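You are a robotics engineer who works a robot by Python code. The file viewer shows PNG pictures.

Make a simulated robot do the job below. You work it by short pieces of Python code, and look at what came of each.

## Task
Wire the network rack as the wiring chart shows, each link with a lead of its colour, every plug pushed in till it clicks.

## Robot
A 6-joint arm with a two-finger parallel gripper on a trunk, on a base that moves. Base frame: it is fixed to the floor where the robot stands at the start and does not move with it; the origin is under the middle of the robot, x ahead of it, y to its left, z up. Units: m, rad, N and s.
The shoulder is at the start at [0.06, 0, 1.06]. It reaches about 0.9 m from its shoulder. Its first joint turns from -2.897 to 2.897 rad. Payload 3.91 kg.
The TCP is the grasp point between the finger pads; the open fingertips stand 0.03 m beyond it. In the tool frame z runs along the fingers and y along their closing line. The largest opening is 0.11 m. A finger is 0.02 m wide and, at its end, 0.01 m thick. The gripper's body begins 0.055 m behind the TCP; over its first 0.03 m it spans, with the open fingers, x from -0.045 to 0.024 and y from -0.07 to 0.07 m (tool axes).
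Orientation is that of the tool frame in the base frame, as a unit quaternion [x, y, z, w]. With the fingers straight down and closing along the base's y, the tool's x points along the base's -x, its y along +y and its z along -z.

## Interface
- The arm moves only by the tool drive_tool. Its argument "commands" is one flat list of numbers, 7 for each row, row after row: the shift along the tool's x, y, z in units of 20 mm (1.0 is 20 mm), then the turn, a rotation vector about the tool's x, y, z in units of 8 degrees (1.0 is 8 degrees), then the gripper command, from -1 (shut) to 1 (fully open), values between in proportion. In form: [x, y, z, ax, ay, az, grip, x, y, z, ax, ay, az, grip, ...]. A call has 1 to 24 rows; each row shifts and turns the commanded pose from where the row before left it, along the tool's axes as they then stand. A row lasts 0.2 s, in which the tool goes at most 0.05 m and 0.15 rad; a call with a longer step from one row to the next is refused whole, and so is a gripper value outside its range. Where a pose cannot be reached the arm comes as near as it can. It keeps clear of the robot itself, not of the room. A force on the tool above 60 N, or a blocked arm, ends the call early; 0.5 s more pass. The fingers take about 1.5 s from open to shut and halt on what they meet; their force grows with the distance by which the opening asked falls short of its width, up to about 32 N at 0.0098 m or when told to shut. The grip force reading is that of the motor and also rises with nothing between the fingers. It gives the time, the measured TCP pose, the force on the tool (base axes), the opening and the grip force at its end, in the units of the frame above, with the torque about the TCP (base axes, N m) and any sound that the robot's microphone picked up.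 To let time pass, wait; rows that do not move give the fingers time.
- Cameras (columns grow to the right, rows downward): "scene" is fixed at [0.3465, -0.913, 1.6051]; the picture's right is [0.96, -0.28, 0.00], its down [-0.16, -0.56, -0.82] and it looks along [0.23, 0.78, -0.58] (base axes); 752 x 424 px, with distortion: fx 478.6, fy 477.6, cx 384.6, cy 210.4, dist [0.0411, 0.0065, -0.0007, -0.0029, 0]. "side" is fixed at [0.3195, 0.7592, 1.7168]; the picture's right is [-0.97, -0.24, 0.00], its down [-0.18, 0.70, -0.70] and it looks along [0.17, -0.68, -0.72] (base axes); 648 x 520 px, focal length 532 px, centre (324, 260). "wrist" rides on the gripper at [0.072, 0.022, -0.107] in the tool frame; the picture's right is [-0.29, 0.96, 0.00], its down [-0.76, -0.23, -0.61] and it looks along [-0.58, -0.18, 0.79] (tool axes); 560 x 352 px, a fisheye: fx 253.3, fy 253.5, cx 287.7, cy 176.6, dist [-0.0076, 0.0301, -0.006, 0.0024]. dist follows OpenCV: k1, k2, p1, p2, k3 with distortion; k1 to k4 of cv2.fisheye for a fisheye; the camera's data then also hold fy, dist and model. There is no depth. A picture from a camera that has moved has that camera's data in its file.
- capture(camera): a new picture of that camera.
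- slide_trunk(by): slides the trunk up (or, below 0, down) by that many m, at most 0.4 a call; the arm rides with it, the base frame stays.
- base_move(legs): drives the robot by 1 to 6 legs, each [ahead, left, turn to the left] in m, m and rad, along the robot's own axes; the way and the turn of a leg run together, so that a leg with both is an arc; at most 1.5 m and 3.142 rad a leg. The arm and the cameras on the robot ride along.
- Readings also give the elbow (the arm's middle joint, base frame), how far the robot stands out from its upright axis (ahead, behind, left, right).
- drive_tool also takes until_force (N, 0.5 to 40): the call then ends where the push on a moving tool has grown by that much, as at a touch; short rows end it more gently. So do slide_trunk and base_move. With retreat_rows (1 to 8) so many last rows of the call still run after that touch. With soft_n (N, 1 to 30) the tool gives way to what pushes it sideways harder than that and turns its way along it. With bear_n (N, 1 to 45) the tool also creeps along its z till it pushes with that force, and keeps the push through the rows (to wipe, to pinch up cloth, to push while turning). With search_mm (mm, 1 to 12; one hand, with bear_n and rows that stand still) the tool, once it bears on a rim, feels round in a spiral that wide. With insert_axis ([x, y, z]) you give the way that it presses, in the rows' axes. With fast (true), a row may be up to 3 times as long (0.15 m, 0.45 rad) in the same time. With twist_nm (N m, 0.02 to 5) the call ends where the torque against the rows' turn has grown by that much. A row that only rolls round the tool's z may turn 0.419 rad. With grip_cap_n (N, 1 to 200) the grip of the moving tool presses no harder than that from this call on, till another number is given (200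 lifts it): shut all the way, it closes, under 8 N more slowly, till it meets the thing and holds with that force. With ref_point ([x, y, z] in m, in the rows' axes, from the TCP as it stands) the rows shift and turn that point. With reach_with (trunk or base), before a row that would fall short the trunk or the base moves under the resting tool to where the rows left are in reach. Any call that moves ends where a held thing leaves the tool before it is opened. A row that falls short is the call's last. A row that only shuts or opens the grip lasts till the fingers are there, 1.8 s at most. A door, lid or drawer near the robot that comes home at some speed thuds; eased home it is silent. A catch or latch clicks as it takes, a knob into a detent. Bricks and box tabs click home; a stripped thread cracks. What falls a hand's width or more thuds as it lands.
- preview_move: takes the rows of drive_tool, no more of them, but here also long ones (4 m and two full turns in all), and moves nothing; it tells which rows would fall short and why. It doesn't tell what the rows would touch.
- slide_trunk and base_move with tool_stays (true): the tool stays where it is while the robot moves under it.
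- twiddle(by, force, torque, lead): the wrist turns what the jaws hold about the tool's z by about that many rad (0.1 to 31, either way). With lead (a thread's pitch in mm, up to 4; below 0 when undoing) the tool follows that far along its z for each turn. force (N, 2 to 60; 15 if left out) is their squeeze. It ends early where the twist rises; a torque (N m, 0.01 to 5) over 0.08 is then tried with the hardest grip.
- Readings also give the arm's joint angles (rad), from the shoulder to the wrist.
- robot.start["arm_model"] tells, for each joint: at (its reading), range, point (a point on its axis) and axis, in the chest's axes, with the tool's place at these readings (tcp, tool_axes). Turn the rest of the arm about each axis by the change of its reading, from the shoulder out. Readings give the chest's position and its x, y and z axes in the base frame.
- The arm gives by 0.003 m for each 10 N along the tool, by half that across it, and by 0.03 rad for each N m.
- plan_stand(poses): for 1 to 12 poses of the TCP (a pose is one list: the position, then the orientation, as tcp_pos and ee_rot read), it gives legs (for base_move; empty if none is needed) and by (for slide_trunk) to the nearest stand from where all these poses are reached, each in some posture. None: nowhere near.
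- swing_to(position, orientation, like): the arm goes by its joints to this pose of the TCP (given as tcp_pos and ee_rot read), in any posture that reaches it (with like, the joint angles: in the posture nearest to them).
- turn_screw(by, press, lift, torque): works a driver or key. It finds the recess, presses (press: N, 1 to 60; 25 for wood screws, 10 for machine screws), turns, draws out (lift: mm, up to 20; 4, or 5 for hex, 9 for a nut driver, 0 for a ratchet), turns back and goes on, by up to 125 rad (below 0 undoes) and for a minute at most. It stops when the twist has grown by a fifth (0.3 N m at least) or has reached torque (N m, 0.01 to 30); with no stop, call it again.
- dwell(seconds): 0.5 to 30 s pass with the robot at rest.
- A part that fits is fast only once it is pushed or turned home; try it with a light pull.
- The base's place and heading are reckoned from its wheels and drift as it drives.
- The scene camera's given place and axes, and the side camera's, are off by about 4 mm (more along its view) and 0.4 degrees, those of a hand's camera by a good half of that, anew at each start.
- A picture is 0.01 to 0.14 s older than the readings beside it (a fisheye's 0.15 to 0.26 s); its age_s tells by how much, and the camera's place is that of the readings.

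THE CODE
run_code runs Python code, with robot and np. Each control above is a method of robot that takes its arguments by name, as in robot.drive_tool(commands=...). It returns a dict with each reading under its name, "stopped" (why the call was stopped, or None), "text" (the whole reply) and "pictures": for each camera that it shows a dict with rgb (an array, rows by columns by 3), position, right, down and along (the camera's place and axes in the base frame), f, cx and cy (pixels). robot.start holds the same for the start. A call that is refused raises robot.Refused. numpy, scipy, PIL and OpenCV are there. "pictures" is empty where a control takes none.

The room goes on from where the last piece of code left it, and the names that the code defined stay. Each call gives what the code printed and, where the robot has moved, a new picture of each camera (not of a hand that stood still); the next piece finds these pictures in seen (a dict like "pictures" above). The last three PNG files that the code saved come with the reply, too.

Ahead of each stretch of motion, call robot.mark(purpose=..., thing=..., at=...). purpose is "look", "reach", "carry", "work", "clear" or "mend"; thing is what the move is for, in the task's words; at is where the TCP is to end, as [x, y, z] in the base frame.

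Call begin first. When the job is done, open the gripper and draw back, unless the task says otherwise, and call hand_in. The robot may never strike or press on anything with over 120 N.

Request:
begin()

```text
The code runs in /workdir/runs/start0.
time: 0.0
tcp_pos: [0.3968, 0.031, 1.2227]
ee_rot: [0.0, 1.0, 0.0, 0.0]
contact_force: [0.0, 0.3, -0.9]
wrist_torque: [-0.01, -0.01, -0.05]
gripper_width: 0.1101
grip_force: 0.1
joint angles: [-0.091, 0.084, 0.0, 1.391, 0.0, 1.667, 0.091]
elbow: [0.0596, -0.001, 1.4255]
trunk travel left (down, up): [-0.5, 0.09]
robot x, y, heading: [-0.001, -0.0002, 0.001]
stands out: [0.442, 0.296, 0.296, 0.296]
chest position: [0.0007, -0.0005, 1.0587]
chest axes: [[1.0, 0.0, -0.0002], [0.0, 1.0, -0.0005], [0.0002, 0.0005, 1.0]]
at 0 s; pictures: scene, wrist, side
```

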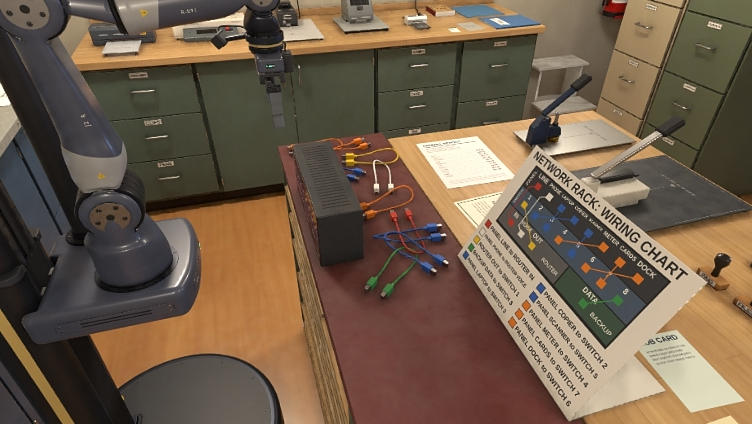

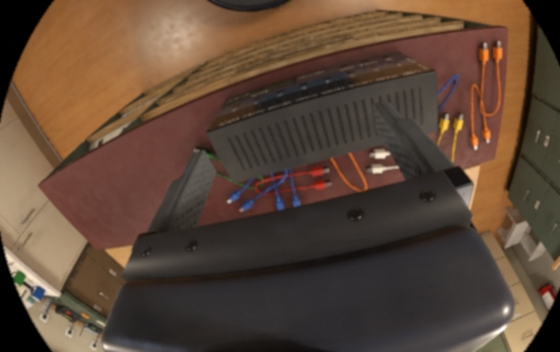

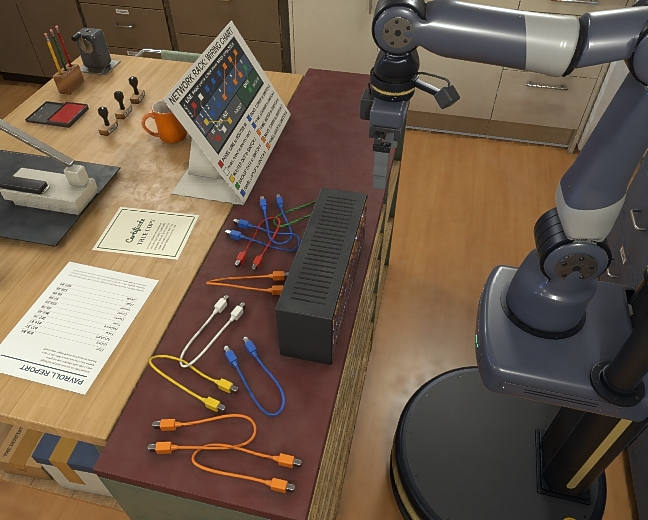

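```python
import cv2, numpy as np
from PIL import Image
S=robot.start
print(S.keys())
print(S['text'])
for k,v in S['pictures'].items():
    print(k,{a:(b if a!='rgb' else b.shape) for a,b in v.items()})
print(S['arm_model'])
def zoom(img,box,s,name):
    x0,y0,x1,y1=box
    c=img[y0:y1,x0:x1]
    c=cv2.resize(c,None,fx=s,fy=s,interpolation=cv2.INTER_CUBIC)
    Image.fromarray(c).save(name)
P=S['pictures']
zoom(P['scene']['rgb'],(450,140,710,424),4,'chart.png')
zoom(P['scene']['rgb'],(270,120,470,310),6,'sc.png')
zoom(P['side']['rgb'],(130,170,390,510),4,'side.png')
```

```text
dict_keys(['stopped', 'text', 'time', 'tcp_pos', 'ee_rot', 'contact_force', 'wrist_torque', 'gripper_width', 'grip_force', 'joint angles', 'elbow', 'trunk travel left (down, up)', 'robot x, y, heading', 'stands out', 'chest position', 'chest axes', 'pictures', 'arm_model'])
time: 0.0
tcp_pos: [0.3968, 0.031, 1.2227]
ee_rot: [0.0, 1.0, 0.0, 0.0]
contact_force: [0.0, 0.3, -0.9]
wrist_torque: [-0.01, -0.01, -0.05]
gripper_width: 0.1101
grip_force: 0.1
joint angles: [-0.091, 0.084, 0.0, 1.391, 0.0, 1.667, 0.091]
elbow: [0.0596, -0.001, 1.4255]
trunk travel left (down, up): [-0.5, 0.09]
robot x, y, heading: [-0.001, -0.0002, 0.001]
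stands out: [0.442, 0.296, 0.296, 0.296]
chest position: [0.0007, -0.0005, 1.0587]
chest axes: [[1.0, 0.0, -0.0002], [0.0, 1.0, -0.0005], [0.0002, 0.0005, 1.0]]
scene {'position': array([ 0.3465, -0.913 ,  1.6051]), 'right': array([ 0.9593, -0.2824,  0.    ]), 'down': array([-0.1636, -0.5557, -0.8152]), 'along': array([ 0.2302,  0.782 , -0.5792]), 'f': 478.6, 'cx': 384.6, 'cy': 210.4, 'fy': 477.6, 'dist': array([ 0.0411,  0.0065, -0.0007, -0.0029,  0.    ]), 'model': 'radial', 'age_s': 0.078, 'rgb': (424, 752, 3)}
wrist {'position': array([0.3245, 0.0527, 1.3282]), 'right': array([ 0.2899,  0.957 , -0.0016]), 'down': array([ 0.7601, -0.2293,  0.6079]), 'along': array([ 0.5815, -0.1775, -0.794 ]), 'f': 253.3, 'cx': 287.7, 'cy': 176.6, 'fy': 253.5, 'dist': array([-0.0076,  0.0301, -0.006 ,  0.0024]), 'model': 'fisheye', 'age_s': 0.23, 'rgb': (352, 560, 3)}
side {'position': array([0.3195, 0.7592, 1.7168]), 'right': array([-0.9696, -0.2447,  0.    ]), 'down': array([-0.1755,  0.6955, -0.6968]), 'along': array([ 0.1705, -0.6756, -0.7173]), 'f': 532.4, 'cx': 324.0, 'cy': 260.0, 'age_s': 0.097, 'rgb': (520, 648, 3)}
{'at': [-0.09076, 0.0836, 0.0, 1.3905, 0.0, 1.66749, 0.09058], 'range': [[-2.86234, 2.86234], [-1.46608, 2.05949], [0.0, 0.0], [0.03491, 2.6529], [-2.86234, 2.86234], [-2.00713, 2.00713], [-3.00197, 3.00197]], 'point': [[0.0598, -0.0004, -0.1655], [0.0597, -0.0005, 0.0002], [0.0688, 0.0002, 0.109], [0.0601, -0.0007, 0.3654], [0.1696, 0.0093, 0.346], [0.3961, 0.0299, 0.3681], [0.3961, 0.03, 0.2981]], 'axis': [[0.0002, 0.0005, -1.0], [-0.0907, 0.9959, 0.0005], [0.0, 0.0, 0.0], [-0.0907, 0.9959, 0.0005], [0.9912, 0.0902, 0.0968], [-0.0907, 0.9959, 0.0005], [0.0003, 0.0005, -1.0]], 'slides': [False, False, False, False, False, False, False], 'tcp': [0.3961, 0.03, 0.1631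], 'tool_axes': [[-1.0, -0.0002, -0.0003], [-0.0002, 1.0, 0.0005], [0.0003, 0.0005, -1.0]]}
at 0 s; pictures: chart.png, sc.png, side.png
```

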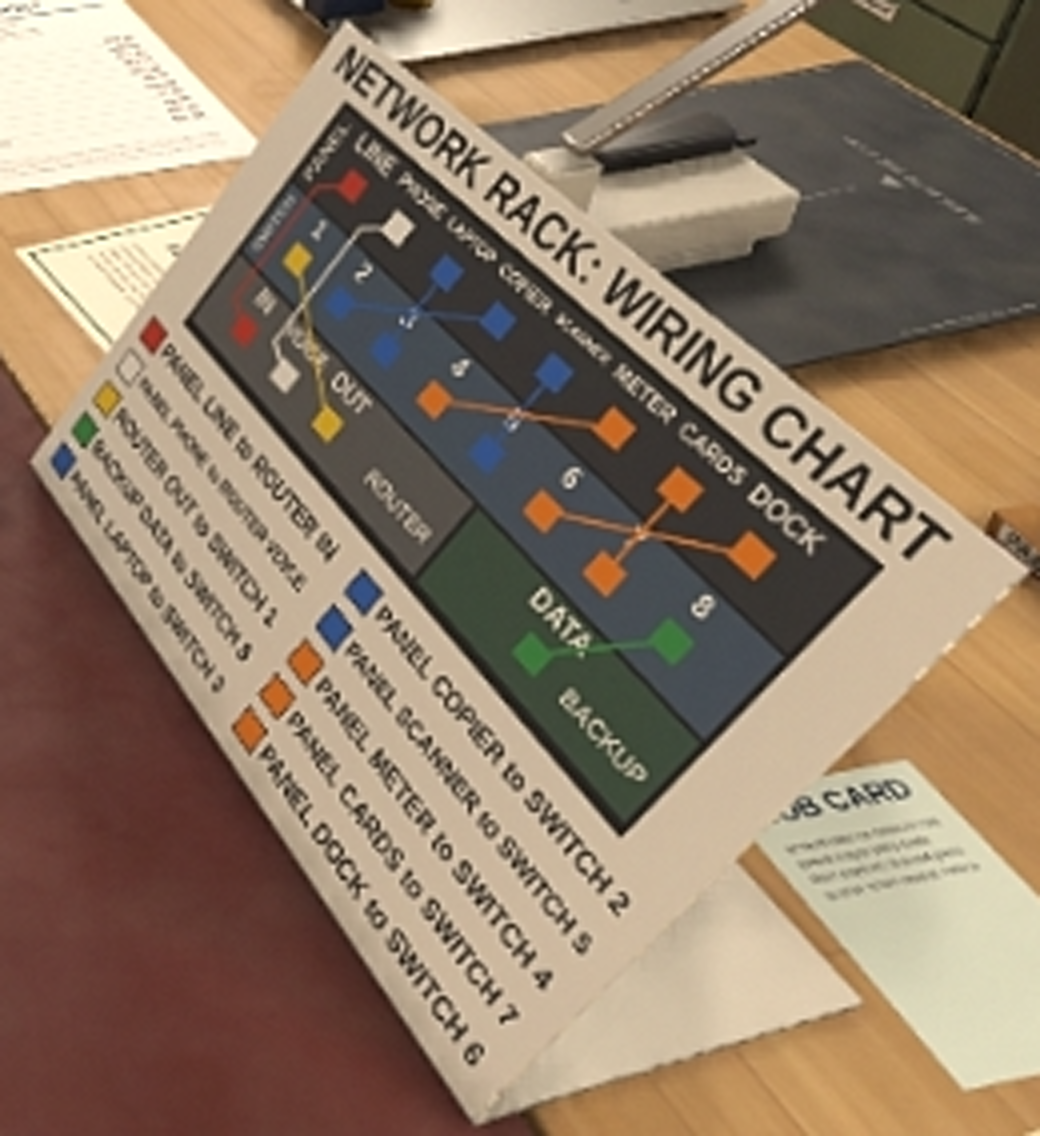

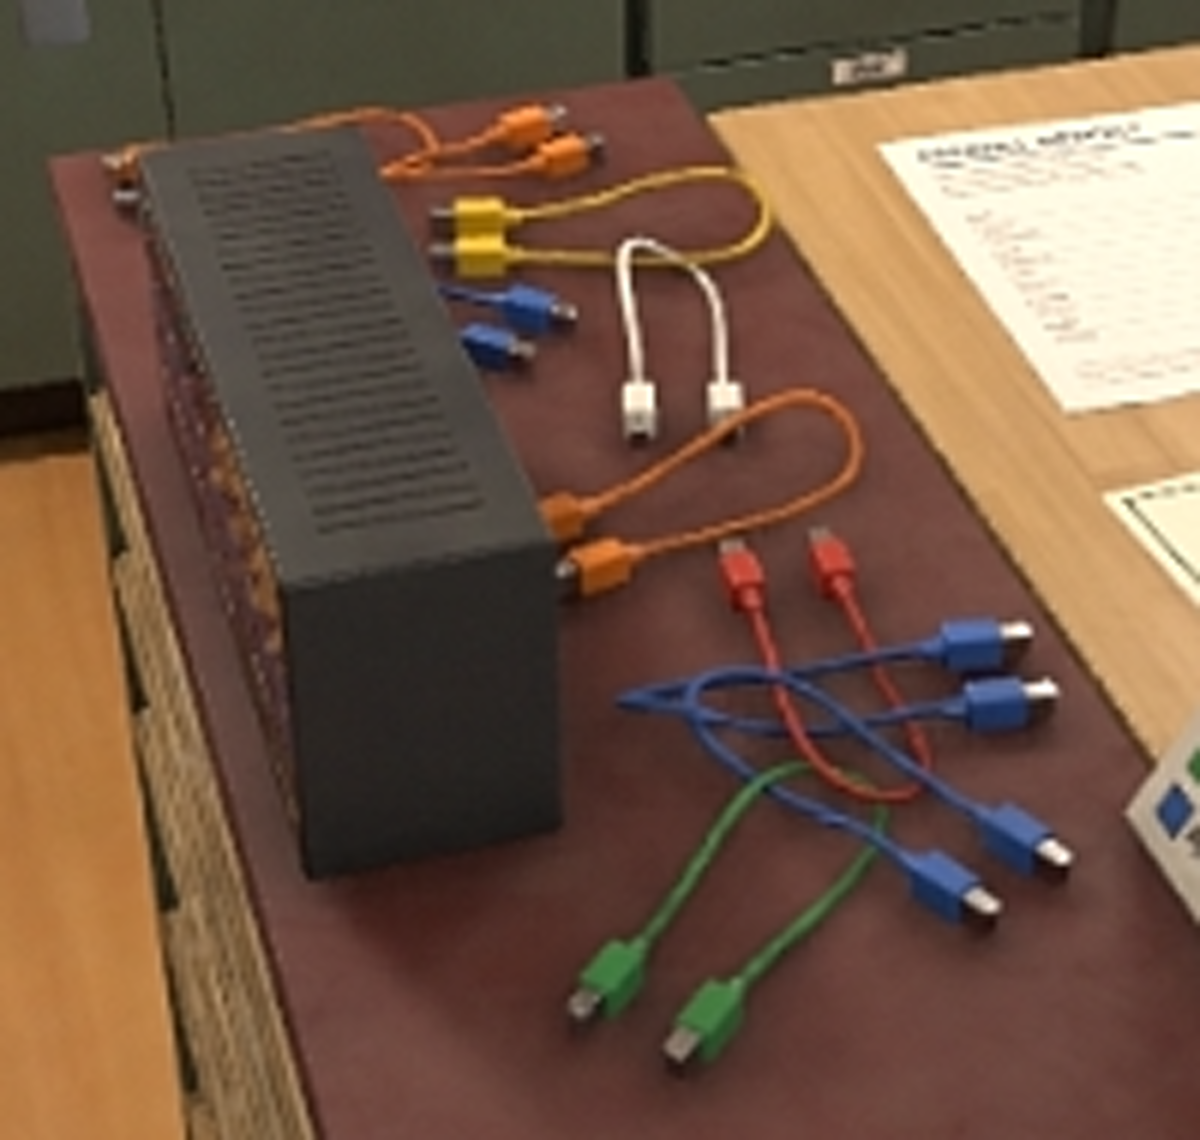

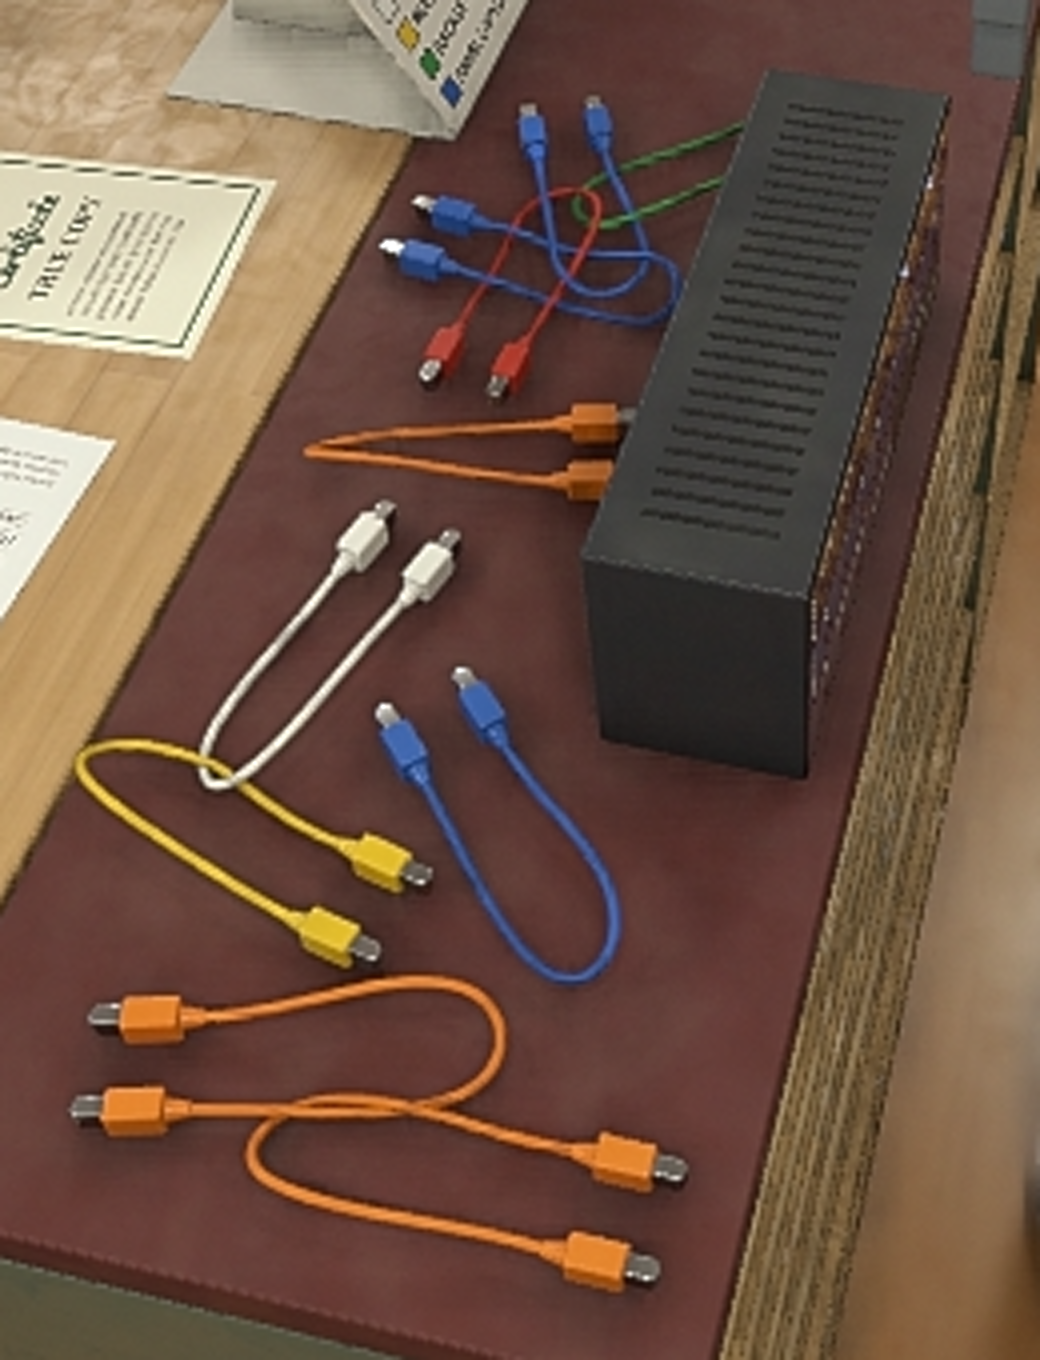

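```python
from scipy.spatial.transform import Rotation as Rot
from scipy.optimize import least_squares
np.set_printoptions(precision=4,suppress=True,linewidth=160)
def camR(c): return np.array([c['right'],c['down'],c['along']])  # world->cam
def Kmat(c): return np.array([[c['f'],0,c['cx']],[0,c.get('fy',c['f']),c['cy']],[0,0,1.]])
def proj(c,X):
    X=np.atleast_2d(np.asarray(X,float)); Y=(X-c['position'])@camR(c).T
    m=c.get('model')
    fx=c['f'];fy=c.get('fy',fx)
    if m=='fisheye':
        r=np.hypot(Y[:,0],Y[:,1]);th=np.arctan2(r,Y[:,2]);k=c['dist']
        td=th*(1+k[0]*th**2+k[1]*th**4+k[2]*th**6+k[3]*th**8)
        s=td/np.maximum(r,1e-12); x=Y[:,0]*s;y=Y[:,1]*s
    else:
        x=Y[:,0]/Y[:,2];y=Y[:,1]/Y[:,2]
        if m=='radial':
            k1,k2,p1,p2,k3=c['dist'];r2=x*x+y*y;f=1+k1*r2+k2*r2**2+k3*r2**3
            x,y=x*f+2*p1*x*y+p2*(r2+2*x*x),y*f+p1*(r2+2*y*y)+2*p2*x*y
    return np.stack([fx*x+c['cx'],fy*y+c['cy']],1)
def ray(c,uv):
    uv=np.atleast_2d(np.asarray(uv,float));m=c.get('model')
    fx=c['f'];fy=c.get('fy',fx)
    x=(uv[:,0]-c['cx'])/fx;y=(uv[:,1]-c['cy'])/fy
    if m=='fisheye':
        td=np.hypot(x,y);k=c['dist'];th=td.copy()
        for _ in range(12):
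            f=th*(1+k[0]*th**2+k[1]*th**4+k[2]*th**6+k[3]*th**8)-td
            df=1+3*k[0]*th**2+5*k[1]*th**4+7*k[2]*th**6+9*k[3]*th**8
            th-=f/df
        s=np.sin(th)/np.maximum(td,1e-12);d=np.stack([x*s,y*s,np.cos(th)],1)
    else:
        if m=='radial':
            p=cv2.undistortPoints(uv.reshape(-1,1,2),Kmat(c),np.array(c['dist'])).reshape(-1,2);x,y=p[:,0],p[:,1]
        d=np.stack([x,y,np.ones_like(x)],1)
    d=d@camR(c);return d/np.linalg.norm(d,axis=1,keepdims=True)
def tri(obs):
    A=np.zeros((3,3));b=np.zeros(3)
    for c,uv in obs:
        d=ray(c,uv)[0];M=np.eye(3)-np.outer(d,d);A+=M;b+=M@c['position']
    X=np.linalg.solve(A,b)
    return X,np.array([np.linalg.norm(proj(c,X)[0]-uv) for c,uv in obs])
def onz(c,uv,z):
    d=ray(c,uv);return c['position']+d*((z-c['position'][2])/d[:,2])[:,None]
def onplane(c,uv,p0,n):
    d=ray(c,uv);return c['position']+d*(((np.asarray(p0)-c['position'])@n)/(d@n))[:,None]
sc=lambda x,y:np.array([270+(x+.5)/6-.5,120+(y+.5)/6-.5])
sd=lambda x,y:np.array([130+(x+.5)/4-.5,170+(y+.5)/4-.5])
pairs={'top near-y front':((283,590),(948,95)),'top near-y back':((556,540),(768,70)),'top +y back':((357,128),(584,555)),'top +y front':((137,152),(810,598)),
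'blueA1':((975,645),(422,260)),'blueA2':((998,703),(452,214)),'blueB1':((1015,835),(532,133)),'blueB2':((945,885),(597,120)),
'red1':((742,575),(510,362)),'red2':((832,558),(443,348)),'wh1':((640,403),(428,570)),'wh2':((727,400),(362,541)),'y1':((478,215),(330,935)),'y2':((480,255),(379,860)),
'o1':((527,125),(135,1110)),'o2':((567,156),(152,1018)),'o3':((603,565),(595,422)),'b3':((530,308),(402,745)),'b4':((490,345),(481,706))}
for k,(a,b) in pairs.items():
    print(k,*tri([(P['scene'],sc(*a)),(P['side'],sd(*b))]))
zoom(P['wrist']['rgb'],(180,20,520,230),4,'w.png')
```

```text
top near-y front [ 0.4421 -0.1065  1.0187] [2.2198 2.1852]
top near-y back [ 0.5388 -0.1034  1.0187] [1.7441 1.7576]
top +y back [0.5329 0.2312 1.0172] [1.4548 2.2923]
top +y front [0.4358 0.2308 1.0189] [1.2875 2.0073]
blueA1 [ 0.7271 -0.0464  0.8899] [1.563  1.7164]
blueA2 [ 0.7226 -0.0857  0.891 ] [1.9877 2.0816]
blueB1 [ 0.6995 -0.1639  0.8929] [2.4692 2.342 ]
blueB2 [ 0.6644 -0.1838  0.8941] [2.7139 2.4973]
red1 [0.6492 0.0219 0.8943] [1.9707 2.3338]
red2 [0.6882 0.0214 0.8952] [1.6338 1.9415]
wh1 [0.6432 0.1652 0.8931] [1.3266 1.8671]
wh2 [0.682  0.1561 0.8932] [1.1856 1.6544]
y1 [0.6128 0.3619 0.8924] [1.4097 2.5263]
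y2 [0.6054 0.3226 0.8919] [1.6829 2.8715]
o1 [0.66   0.4533 0.8917] [1.0438 2.0985]
o2 [0.6719 0.4146 0.8905] [0.9353 1.7875]
o3 [0.5943 0.0489 0.891 ] [1.3793 1.6747]
b3 [0.617  0.2643 0.8926] [1.8035 2.8653]
b4 [0.5897 0.235  0.8929] [1.6222 2.479 ]
at 0 s; pictures: w.png
```

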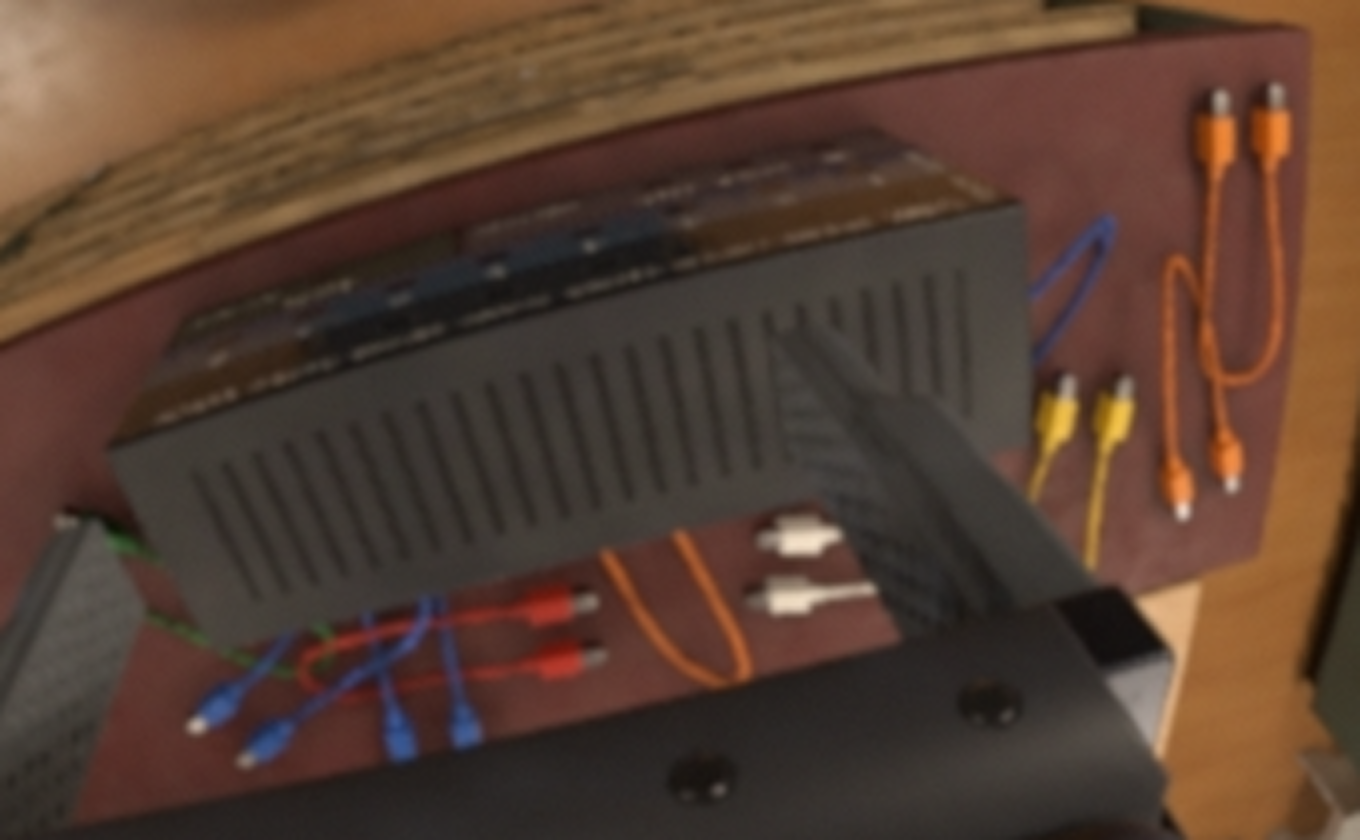

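```python
import time
def cap(name,n=1):
    t=time.time()
    rs=[robot.capture(camera=name) for _ in range(n)]
    c=dict(rs[-1]['pictures'][name])
    c['rgb']=np.clip(np.mean([r['pictures'][name]['rgb'].astype(float) for r in rs],0)+.5,0,255).astype(np.uint8)
    return c
t=time.time()
r=robot.capture(camera='side');print(r.keys(),r['text'])
A0={k:cap(k,6) for k in ['scene','side','wrist']}
print(time.time()-t)
zoom(A0['side']['rgb'],(140,340,320,500),7,'a.png')
zoom(A0['side']['rgb'],(340,0,480,210),5,'b.png')
zoom(A0['scene']['rgb'],(200,0,330,140),7,'c.png')
print([m for m in dir(robot) if not m.startswith('_')])
```

```text
dict_keys(['stopped', 'text', 'taken', 'pictures']) taken
11.273039102554321
['Refused', 'start']
at 0 s; pictures: a.png, b.png, c.png
```

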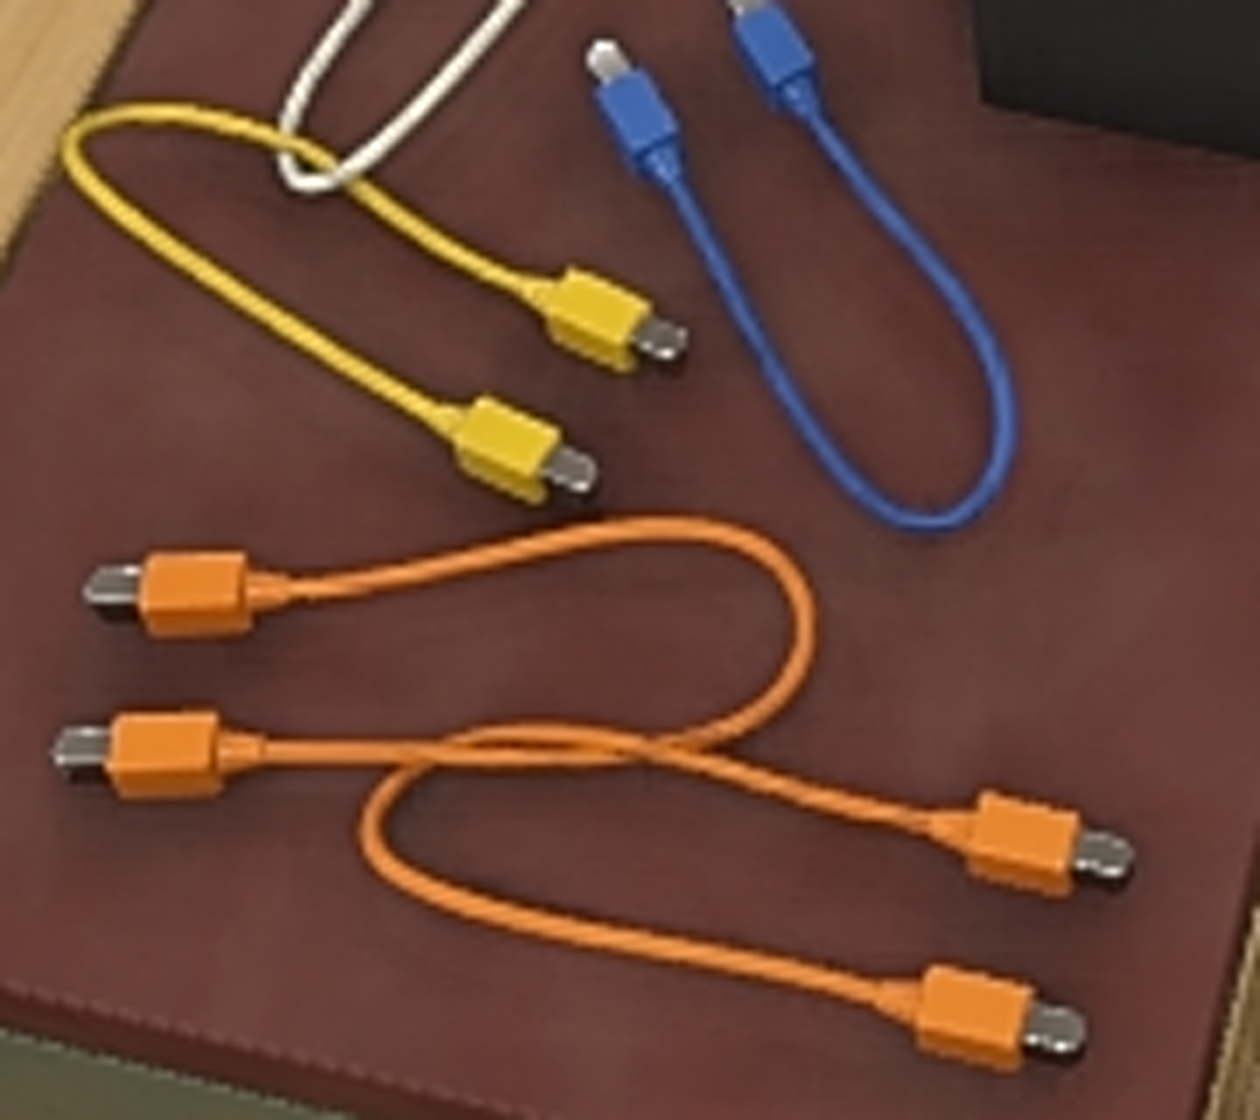

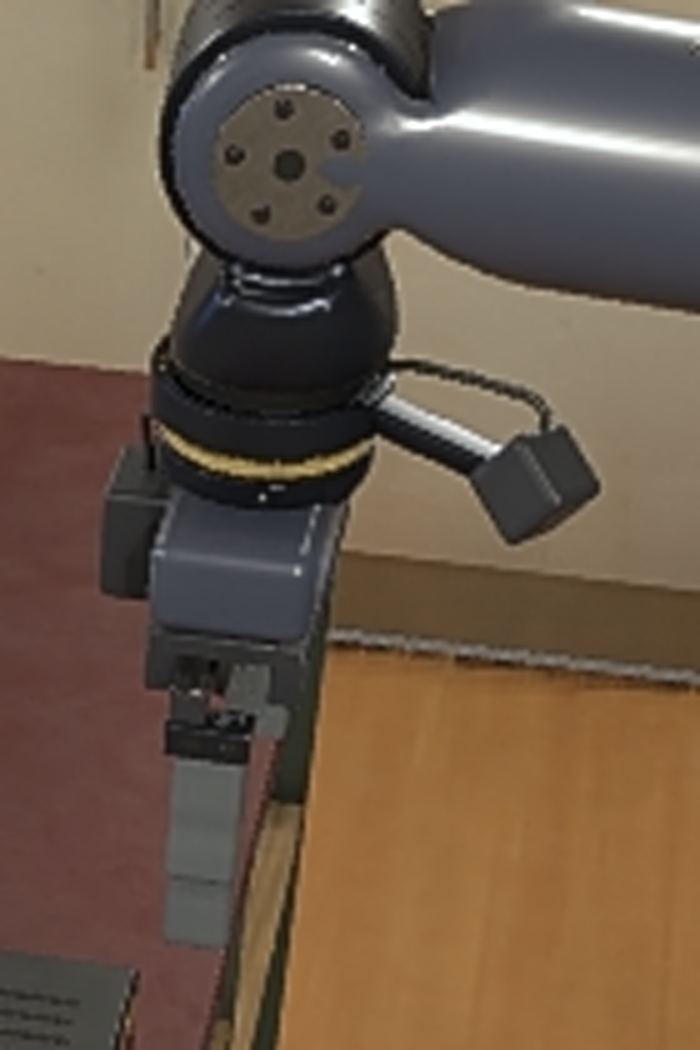

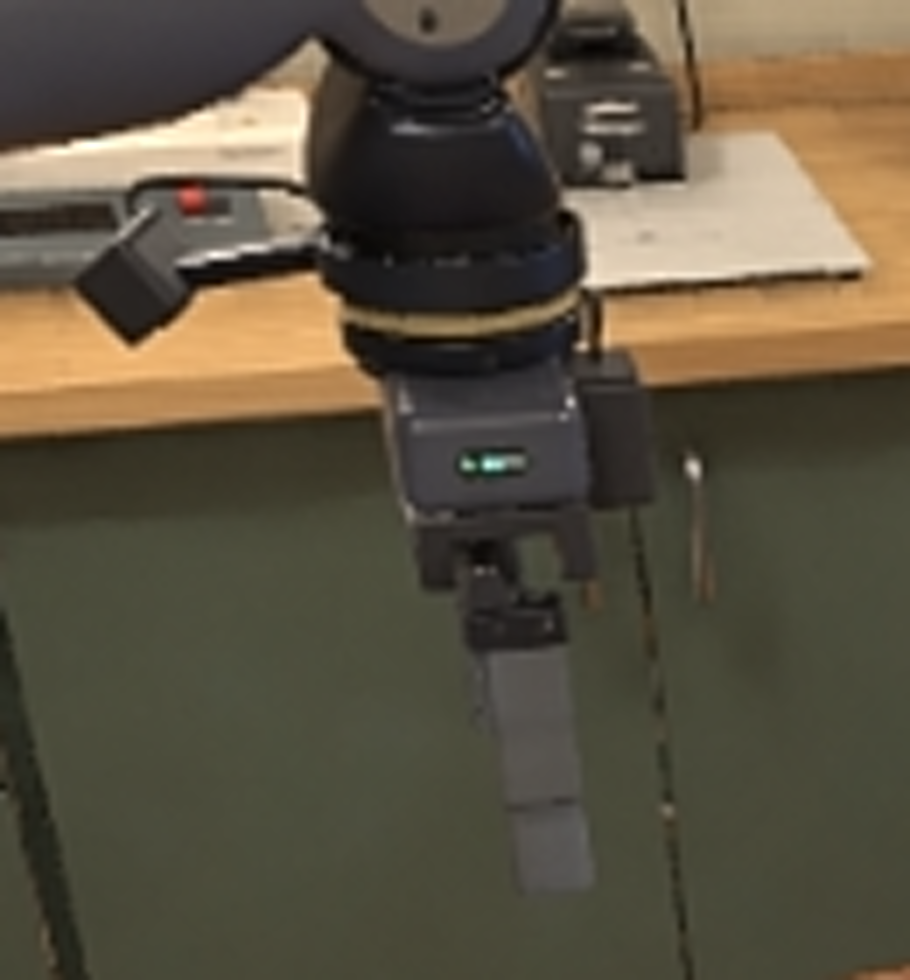

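```python
AM=S['arm_model'];JI=[0,1,3,4,5,6]
q0=np.array(AM['at'])[JI];JP=np.array(AM['point'])[JI];JA=np.array(AM['axis'])[JI];JA/=np.linalg.norm(JA,axis=1,keepdims=True)
JR=np.array(AM['range'])[JI]
T0p=np.array(AM['tcp']);T0R=np.array(AM['tool_axes']).T
def fk(q,full=False):
    R=np.eye(3);t=np.zeros(3);pts=[]
    for i in range(6):
        pts.append(R@JP[i]+t)
        Ri=Rot.from_rotvec(JA[i]*(q[i]-q0[i])).as_matrix()
        t=R@(JP[i]-Ri@JP[i])+t;R=R@Ri
    return (R@T0p+t,R@T0R,pts) if full else (R@T0p+t,R@T0R)
def ik(p,R,qi,chest,head=0.):
    Rc=Rot.from_euler('z',head).as_matrix()
    pl=Rc.T@(np.asarray(p)-chest);Rl=Rc.T@R
    def f(q):
        a,b=fk(q);return np.r_[a-pl,0.2*Rot.from_matrix(b@Rl.T).as_rotvec()]
    r=least_squares(f,np.clip(qi,JR[:,0]+1e-4,JR[:,1]-1e-4),bounds=(JR[:,0],JR[:,1]),xtol=1e-7,ftol=1e-7)
    return r.x,np.linalg.norm(r.fun)
def toolR(yaw,tilt,roll=0):
    # yaw: heading of plug axis (deg), tilt: from vertical toward heading (deg)
    R0=np.array([[-1,0,0],[0,1,0],[0,0,-1.]])
    return (Rot.from_euler('z',yaw,degrees=True)*Rot.from_euler('x',roll,degrees=True)*Rot.from_euler('y',-tilt,degrees=True)).as_matrix()@R0
print(toolR(0,45))
for dz in [0,-0.1,-0.2]:
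  for bx in [0,-0.1]:
    ch=np.array([bx,0,1.0587+dz])
    print('trunk',dz,'base',bx)
    for p in [(0.408,0.19,0.925),(0.408,0.06,0.965),(0.408,-0.06,1.005)]:
        q,e=ik(p,toolR(0,45),np.array([-0.5*p[1],0,2,0,0.5,0]),ch);print('  ',p,q,round(e,4),fk(q,1)[2][2]+ch)
# table edge, cabinet
for z in [0.884]:
    print(onz(A0['side'],[(311,505),(345,370),(385,200),(97,470),(165,320),(303,70)],z))
    print(onz(A0['side'],[sd(805,777),sd(603,738)],z),onz(A0['scene'],[sc(308,880),sc(560,828)],z))
```

```text
[[-0.7071  0.      0.7071]
 [ 0.      1.      0.    ]
 [-0.7071  0.     -0.7071]]
trunk 0 base 0
   (0.408, 0.19, 0.925) [-0.7533  0.5412  2.1574 -1.8947  0.5358  2.5284] 0.0 [0.1777 0.1099 1.3864]
   (0.408, 0.06, 0.965) [-0.2895  0.2813  2.3435  0.701  -0.3187 -0.4684] 0.0 [0.1288 0.0199 1.4169]
   (0.408, -0.06, 1.005) [ 0.2842  0.1228  2.3062  1.8238  0.2059 -2.0331] 0.0 [ 0.0738 -0.0049  1.4238]
trunk 0 base -0.1
   (0.408, 0.19, 0.925) [-0.5609  0.6527  1.9024  1.2938 -0.402  -0.8534] 0.0 [0.1266 0.1042 1.3664]
   (0.408, 0.06, 0.965) [-0.197   0.4595  2.0484  0.7817 -0.1982 -0.6319] 0.0 [0.0915 0.0256 1.3985]
   (0.408, -0.06, 1.005) [ 0.1934  0.3477  2.0205  1.5889  0.136  -1.7271] 0.0 [ 0.0536 -0.0191  1.4113]
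trunk -0.1 base 0
   (0.408, 0.19, 0.925) [-0.7533  0.227   2.0911 -1.2358  0.538   1.7711] 0.0 [0.0981 0.0353 1.3203]
   (0.408, 0.06, 0.965) [-0.2899 -0.0589  2.2145 -0.7535  0.3005  0.9383] 0.0 [ 0.0104 -0.0154  1.3204]
   (0.408, -0.06, 1.005) [ 0.2841 -0.1458  2.1376  0.493   0.4312 -0.6581] 0.0 [-0.0197  0.0224  1.3146]
trunk -0.1 base -0.1
   (0.408, 0.19, 0.925) [-0.5611  0.4068  1.8464 -1.1432  0.4267  1.5247] 0.0 [0.0582 0.0612 1.3051]
   (0.408, 0.06, 0.965) [-0.1973  0.2095  1.9488 -0.5969  0.2499  0.7225] 0.0 [0.0051 0.0083 1.3212]
   (0.408, -0.06, 1.005) [ 0.1933  0.1367  1.8856  0.3857  0.3684 -0.5   ] 0.0 [-0.0209 -0.0045  1.3236]
trunk -0.2 base 0
   (0.408, 0.19, 0.925) [-0.7533  0.0232  1.9312 -0.8075  0.7338  1.2455] 0.0 [ 0.044  -0.0155  1.2235]
   (0.408, 0.06, 0.965) [-0.29   -0.2262  1.9994 -0.3489  0.634   0.4928] 0.0 [-0.0466 -0.0325  1.2068]
   (0.408, -0.06, 1.005) [ 0.2838 -0.2561  1.8969  0.2917  0.7575 -0.4187] 0.0 [-0.0568  0.0332  1.2034]
trunk -0.2 base -0.1
   (0.408, 0.19, 0.925) [-0.5612  0.2365  1.7057 -0.7058  0.6195  1.0246] 0.0 [0.0072 0.0291 1.2198]
   (0.408, 0.06, 0.965) [-0.1974  0.0602  1.7666 -0.2668  0.5555  0.3683] 0.0 [-0.0483 -0.0023  1.224 ]
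   (0.408, -0.06, 1.005) [ 0.1931  0.0273  1.6745  0.2181  0.6757 -0.309 ] 0.0 [-0.0601  0.0031  1.2235]
[[ 0.4105  0.4787  0.884 ]
 [ 0.4123  0.2355  0.884 ]
 [ 0.4227 -0.2604  0.884 ]
 [ 0.7515  0.51    0.884 ]
 [ 0.7802  0.2107  0.884 ]
 [ 0.8018 -0.8653  0.884 ]]
[[0.4403 0.2292 0.884 ]
 [0.5364 0.2315 0.884 ]] [[ 0.4361 -0.1061  0.884 ]
 [ 0.533  -0.1042  0.884 ]]
at 0 s; pictures: none, as the robot has not moved
```

```python
from scipy.spatial.transform import Slerp
ST={'r':S,'grip':1.0}
def cur():
    r=ST['r'];return np.array(r['tcp_pos'],float),Rot.from_quat(r['ee_rot']).as_matrix()
def upd(r,show=True):
    ST['r']=r
    if show:
        snd=[l for l in r['text'].split('\n') if not l.split(':')[0] in ('time','tcp_pos','ee_rot','contact_force','wrist_torque','gripper_width','grip_force','joint angles','elbow','trunk travel left (down, up)','robot x, y, heading','stands out','chest position','chest axes')]
        print('t',r['time'],'p',np.array(r['tcp_pos']),'F',r['contact_force'],'w',r['gripper_width'],'gf',r['grip_force'],'q',r['joint angles'],'| stop:',r['stopped'],snd)
    return r
def g_of(w): return float(np.clip(w/0.11*2-1,-1,1))
def rows_from(poses,p=None,R=None):
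    if p is None: p,R=cur()
    out=[]
    for (p1,R1,g) in poses:
        d=R.T@(np.asarray(p1)-p)/0.02;w=Rot.from_matrix(R.T@R1).as_rotvec()/np.radians(8)
        out.append([*d,*w,g]);p,R=np.asarray(p1),R1
    return out
def path(wps,vmax=0.04,wmax=0.135,blend=0.03,p=None,R=None,g=None,ease=True):
    """wps: list of (pos,R or None,grip or None); rounded corners, eased ends"""
    if p is None: p,R=cur()
    if g is None: g=ST['grip']
    Ps=[np.asarray(p,float)];Rs=[R];Gs=[g]
    for w in wps:
        Ps.append(np.asarray(w[0],float));Rs.append(Rs[-1] if w[1] is None else w[1]);Gs.append(Gs[-1] if len(w)<3 or w[2] is None else w[2])
    Ps=np.array(Ps);RR=Rot.from_matrix(np.array(Rs))
    seg=[max(np.linalg.norm(Ps[i+1]-Ps[i])/vmax,(RR[i].inv()*RR[i+1]).magnitude()/wmax,1e-3) for i in range(len(Ps)-1)]
    s=np.r_[0,np.cumsum(seg)];L=s[-1]
    if ease and L>1.0:
        n=int(np.ceil(L+1.0));u=np.ones(n);u[0]=0.55;u[-1]=0.45
    else:
        n=max(1,int(np.ceil(L)));u=np.ones(n)
    ss=np.cumsum(u)/u.sum()*L;sl=Slerp(s,RR);out=[]
    for x in ss:
        x=min(x,L);h=min(blend/vmax,x,L-x)
        xs=np.clip(x+np.linspace(-h,h,9),0,L)
        pp=np.array([np.interp(xs,s,Ps[:,k]).mean() for k in range(3)])
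        out.append((pp,sl(xs).mean().as_matrix(),float(np.interp(x,s,Gs))))
    return out
def flat(rows): return [float(v) for r in rows for v in r]
def run(poses,show=True,**kw):
    rows=rows_from(poses);r=None
    for i in range(0,len(rows),24):
        r=upd(robot.drive_tool(commands=flat(rows[i:i+24]),**kw),show)
        if r['stopped']:break
    ST['grip']=rows[-1][6]
    return r
def preview(poses):
    rows=rows_from(poses)
    print(len(rows),robot.preview_move(commands=flat(rows[:24]))['text'])
def mark(purpose,thing,at): robot.mark(purpose=purpose,thing=thing,at=[float(round(v,4)) for v in at])
mark('look','network rack ports',[0.37,0.04,1.035])
r=upd(robot.slide_trunk(by=-0.17))
ps=path([((0.37,0.04,1.035),toolR(0,45),1.0)])
preview(ps)
r=run(ps)
print(r['text'],r['pictures'].keys())
```

```text
t 2.6 p [0.3969 0.0311 1.0532] F [0.7, 0.7, -0.5] w 0.1101 gf 0.2 q [-0.091, 0.084, 0.0, 1.388, 0.0, 1.67, 0.091] | stop: None []
7 would fall short: row 6, 7 (row 6: the arm would meet the robot's body; short by 0.003 m and 0.052 rad; the last pose is in reach with the trunk moved by 0.05 m; with reach_with the robot looks for a place from which the rows are in reach)
t 4.2 p [0.3726 0.0396 1.0368] F [-0.3, 0.0, 0.1] w 0.1101 gf 0.1 q [-0.208, -0.33, 0.0, 1.89, -0.162, 0.93, 0.262] | stop: None ["out of reach, approached as far as the arm can: row 6 (row 6: the arm would meet the robot's body; short by 0.002 m and 0.052 rad)", "joints allow a turn about the tool's z of: [2.618, -3.142]"]
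time: 4.2
tcp_pos: [0.3726, 0.0396, 1.0368]
ee_rot: [0.0, 0.945, 0.0, 0.328]
contact_force: [-0.3, 0.0, 0.1]
wrist_torque: [0.03, 0.02, 0.0]
gripper_width: 0.1101
grip_force: 0.1
joint angles: [-0.208, -0.33, 0.0, 1.89, -0.162, 0.93, 0.262]
elbow: [-0.0809, -0.0302, 1.2258]
out of reach, approached as far as the arm can: row 6 (row 6: the arm would meet the robot's body; short by 0.002 m and 0.052 rad)
joints allow a turn about the tool's z of: [2.618, -3.142]
trunk travel left (down, up): [-0.33, 0.26]
robot x, y, heading: [-0.001, -0.0002, 0.001]
stands out: [0.399, 0.296, 0.296, 0.296]
chest position: [-0.0009, -0.0003, 0.8894]
chest axes: [[1.0, 0.0, 0.0002], [0.0, 1.0, -0.0005], [-0.0002, 0.0005, 1.0]] dict_keys([])
at 4 s; pictures: scene, wrist, side
```

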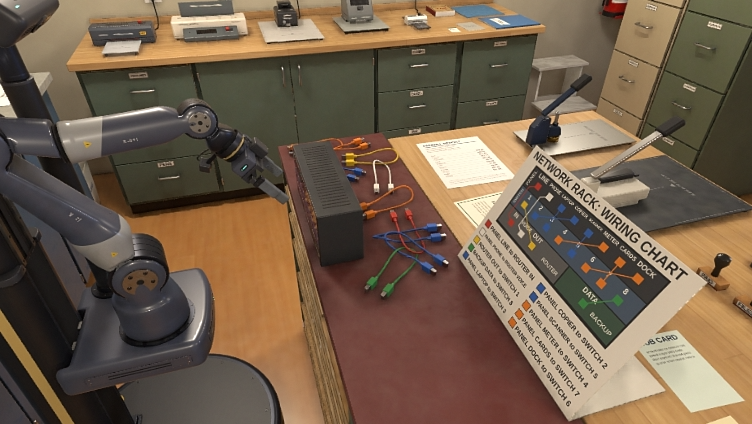

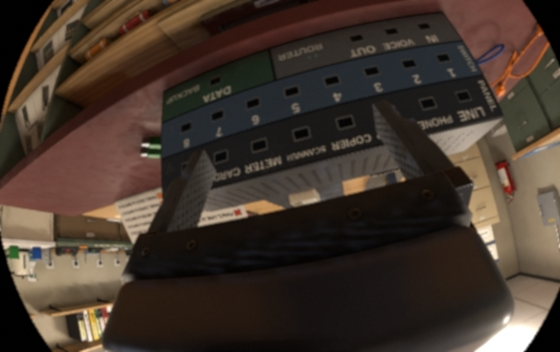

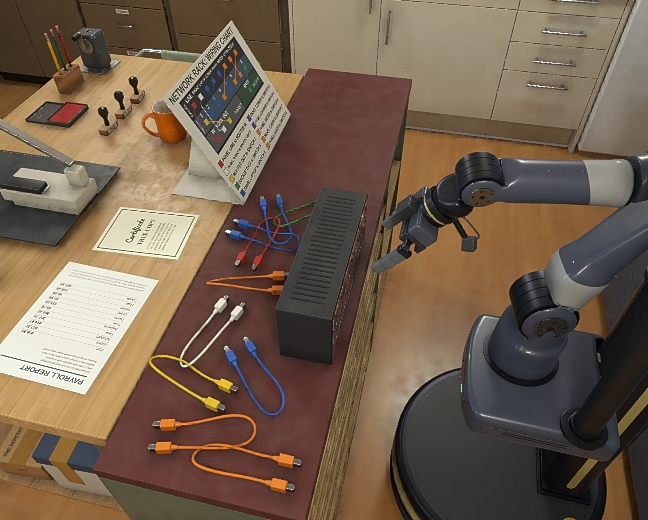

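```python
W1=cap('wrist',8)
print({k:v for k,v in W1.items() if k!='rgb'})
def rect(c,o,u,v,ur,vr,res=0.0004):
    us=np.arange(ur[0],ur[1],res);vs=np.arange(vr[0],vr[1],res)
    U,V=np.meshgrid(us,vs);X=np.asarray(o)+U[...,None]*np.asarray(u,float)+V[...,None]*np.asarray(v,float)
    uv=proj(c,X.reshape(-1,3)).reshape(*U.shape,2).astype(np.float32)
    return cv2.remap(c['rgb'],uv[...,0],uv[...,1],cv2.INTER_CUBIC)
def gam(im,g=0.6): return (255*(im/255.)**g).astype(np.uint8)
im=rect(W1,(0.438,0.25,1.04),(0,-1,0),(0,0,-1),(0,0.38),(0,0.18),0.0003)
Image.fromarray(gam(im)).save('a.png')
zoom(gam(W1['rgb']),(140,0,520,210),4,'b.png')
```

```text
{'position': array([0.2502, 0.0604, 1.0757]), 'right': array([0.2293, 0.9571, 0.1774]), 'down': array([ 0.22  , -0.2284,  0.9484]), 'along': array([ 0.9482, -0.1784, -0.2629]), 'f': 253.3, 'cx': 287.7, 'cy': 176.6, 'fy': 253.5, 'dist': array([-0.0076,  0.0301, -0.006 ,  0.0024]), 'model': 'fisheye', 'age_s': 0.229}
at 4 s; pictures: a.png, b.png
```

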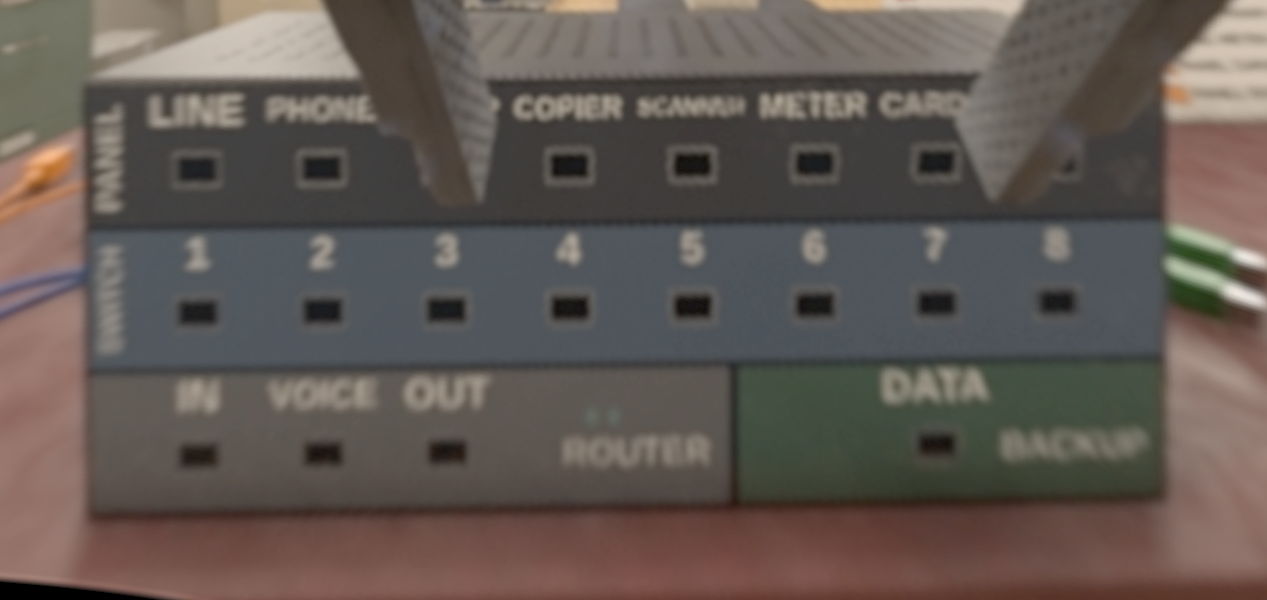

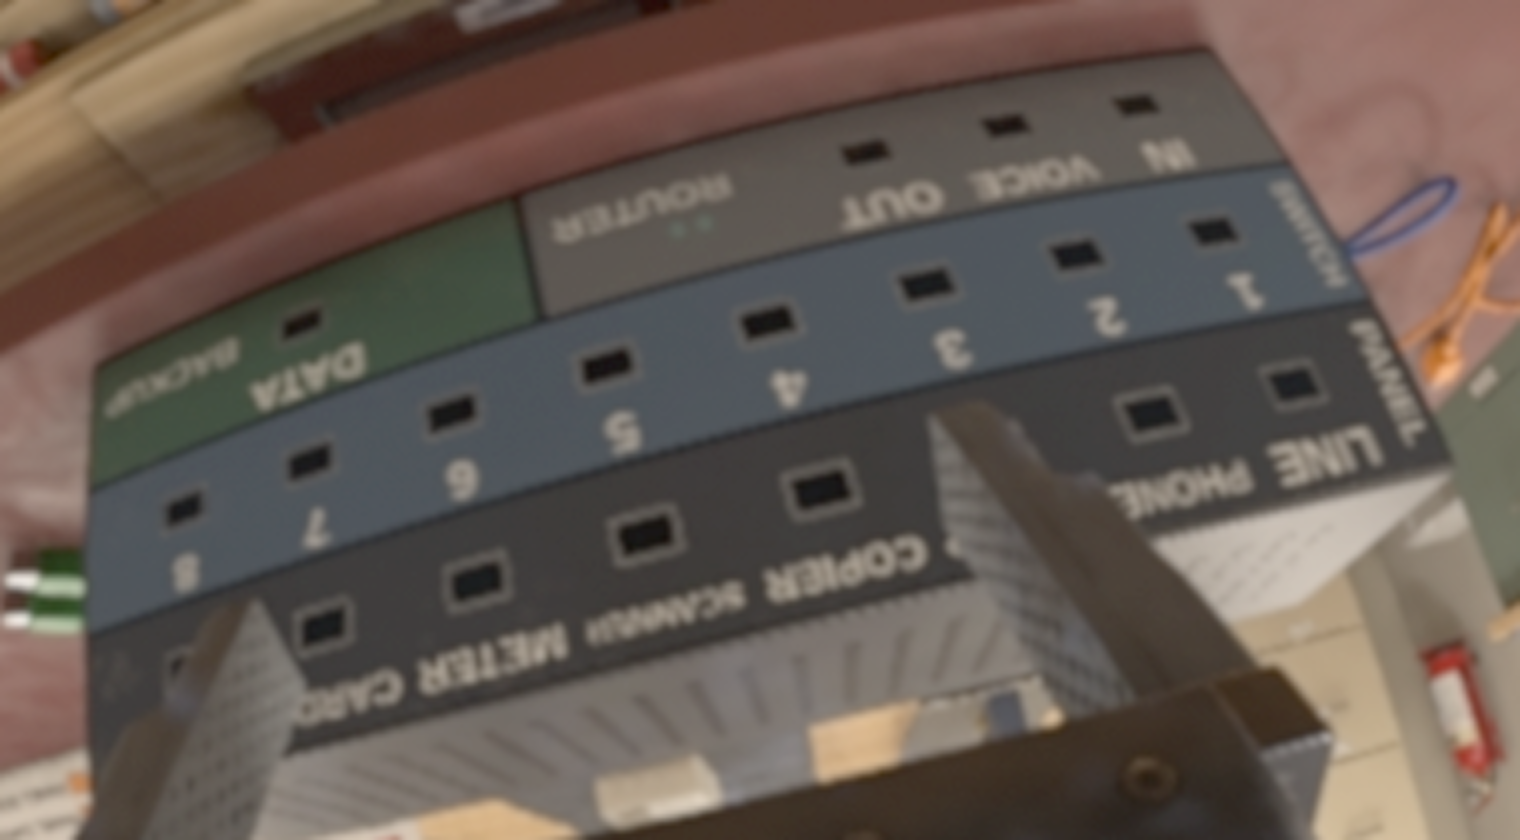

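```python
def snap(n=4,cams=('scene','side','wrist')):
    out={k:cap(k,n) for k in cams};p,R=cur()
    for k in out: out[k]['tp']=p;out[k]['tR']=R;out[k]['gw']=ST['r']['gripper_width'];out[k]['base']=np.array(ST['r']['robot x, y, heading'])
    return out
def view(c,box,s,pts=None,lines=None,g=1.0,name=None,col=(0,255,0)):
    x0,y0,x1,y1=[int(v) for v in box];H,W=c['rgb'].shape[:2]
    x0=max(x0,0);y0=max(y0,0);x1=min(x1,W);y1=min(y1,H)
    im=cv2.resize(gam(c['rgb'][y0:y1,x0:x1],g),None,fx=s,fy=s,interpolation=cv2.INTER_CUBIC)
    f=lambda X:(proj(c,X)-[x0,y0]+.5)*s-.5
    if pts is not None:
        for u in f(pts): cv2.circle(im,(int(round(u[0])),int(round(u[1]))),2,col,-1)
    if lines is not None:
        for L in lines:
            u=f(L);cv2.polylines(im,[np.round(u*16).astype(np.int32)],False,col,1,cv2.LINE_AA,4)
    if name: Image.fromarray(im).save(name)
    return im
def hcat(ims,name=None):
    h=max(i.shape[0] for i in ims);o=np.hstack([np.pad(i,((0,h-i.shape[0]),(0,4),(0,0))) for i in ims])
    if name: Image.fromarray(o).save(name)
    return o
def vcat(ims,name=None):
    h=max(i.shape[1] for i in ims);o=np.vstack([np.pad(i,((0,4),(0,h-i.shape[1]),(0,0))) for i in ims])
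    if name: Image.fromarray(o).save(name)
    return o
def fingerlines(p,R,w):
    L=[]
    for s in (1,-1):
        L.append(np.array([[.01,s*w/2,-.03],[.01,s*w/2,.03],[-.01,s*w/2,.03],[-.01,s*w/2,-.03]])@R.T+p)
    return L
A1=snap(4,('scene','side'));p,R=cur();W1['tp']=p;W1['tR']=R;W1['gw']=0.11;A1['wrist']=W1
for k in A0: A0[k]['tp']=np.array(S['tcp_pos']);A0[k]['tR']=Rot.from_quat(S['ee_rot']).as_matrix();A0[k]['gw']=0.11
for A in (A0,A1):
    c=A['wrist'];print(c['tR'].T@(c['position']-c['tp']),camR(c)@c['tR'])
ims=[]
for A in (A0,A1):
    c=A['wrist'];FL=fingerlines(c['tp'],c['tR'],0.11)
    ims.append(hcat([view(c,(160,135,230,205),8,lines=FL,g=.6),view(c,(360,85,430,155),8,lines=FL,g=.6)]))
vcat(ims,'a.png')
ims=[]
for A in (A0,A1):
    row=[]
    for k in ('scene','side'):
        c=A[k];FL=fingerlines(c['tp'],c['tR'],0.11);u=proj(c,c['tp'])[0]
        row.append(view(c,(u[0]-35,u[1]-35,u[0]+35,u[1]+35),8,lines=FL,g=.7))
    ims.append(hcat(row))
vcat(ims,'b.png');
```

```text
[ 0.0723  0.0217 -0.1055] [[-0.2899  0.957   0.0016]
 [-0.7601 -0.2293 -0.6079]
 [-0.5815 -0.1775  0.794 ]]
[ 0.072   0.0208 -0.1064] [[-0.2899  0.9571  0.0028]
 [-0.7603 -0.2284 -0.6082]
 [-0.5814 -0.1784  0.7938]]
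at 4 s; pictures: a.png, b.png
```

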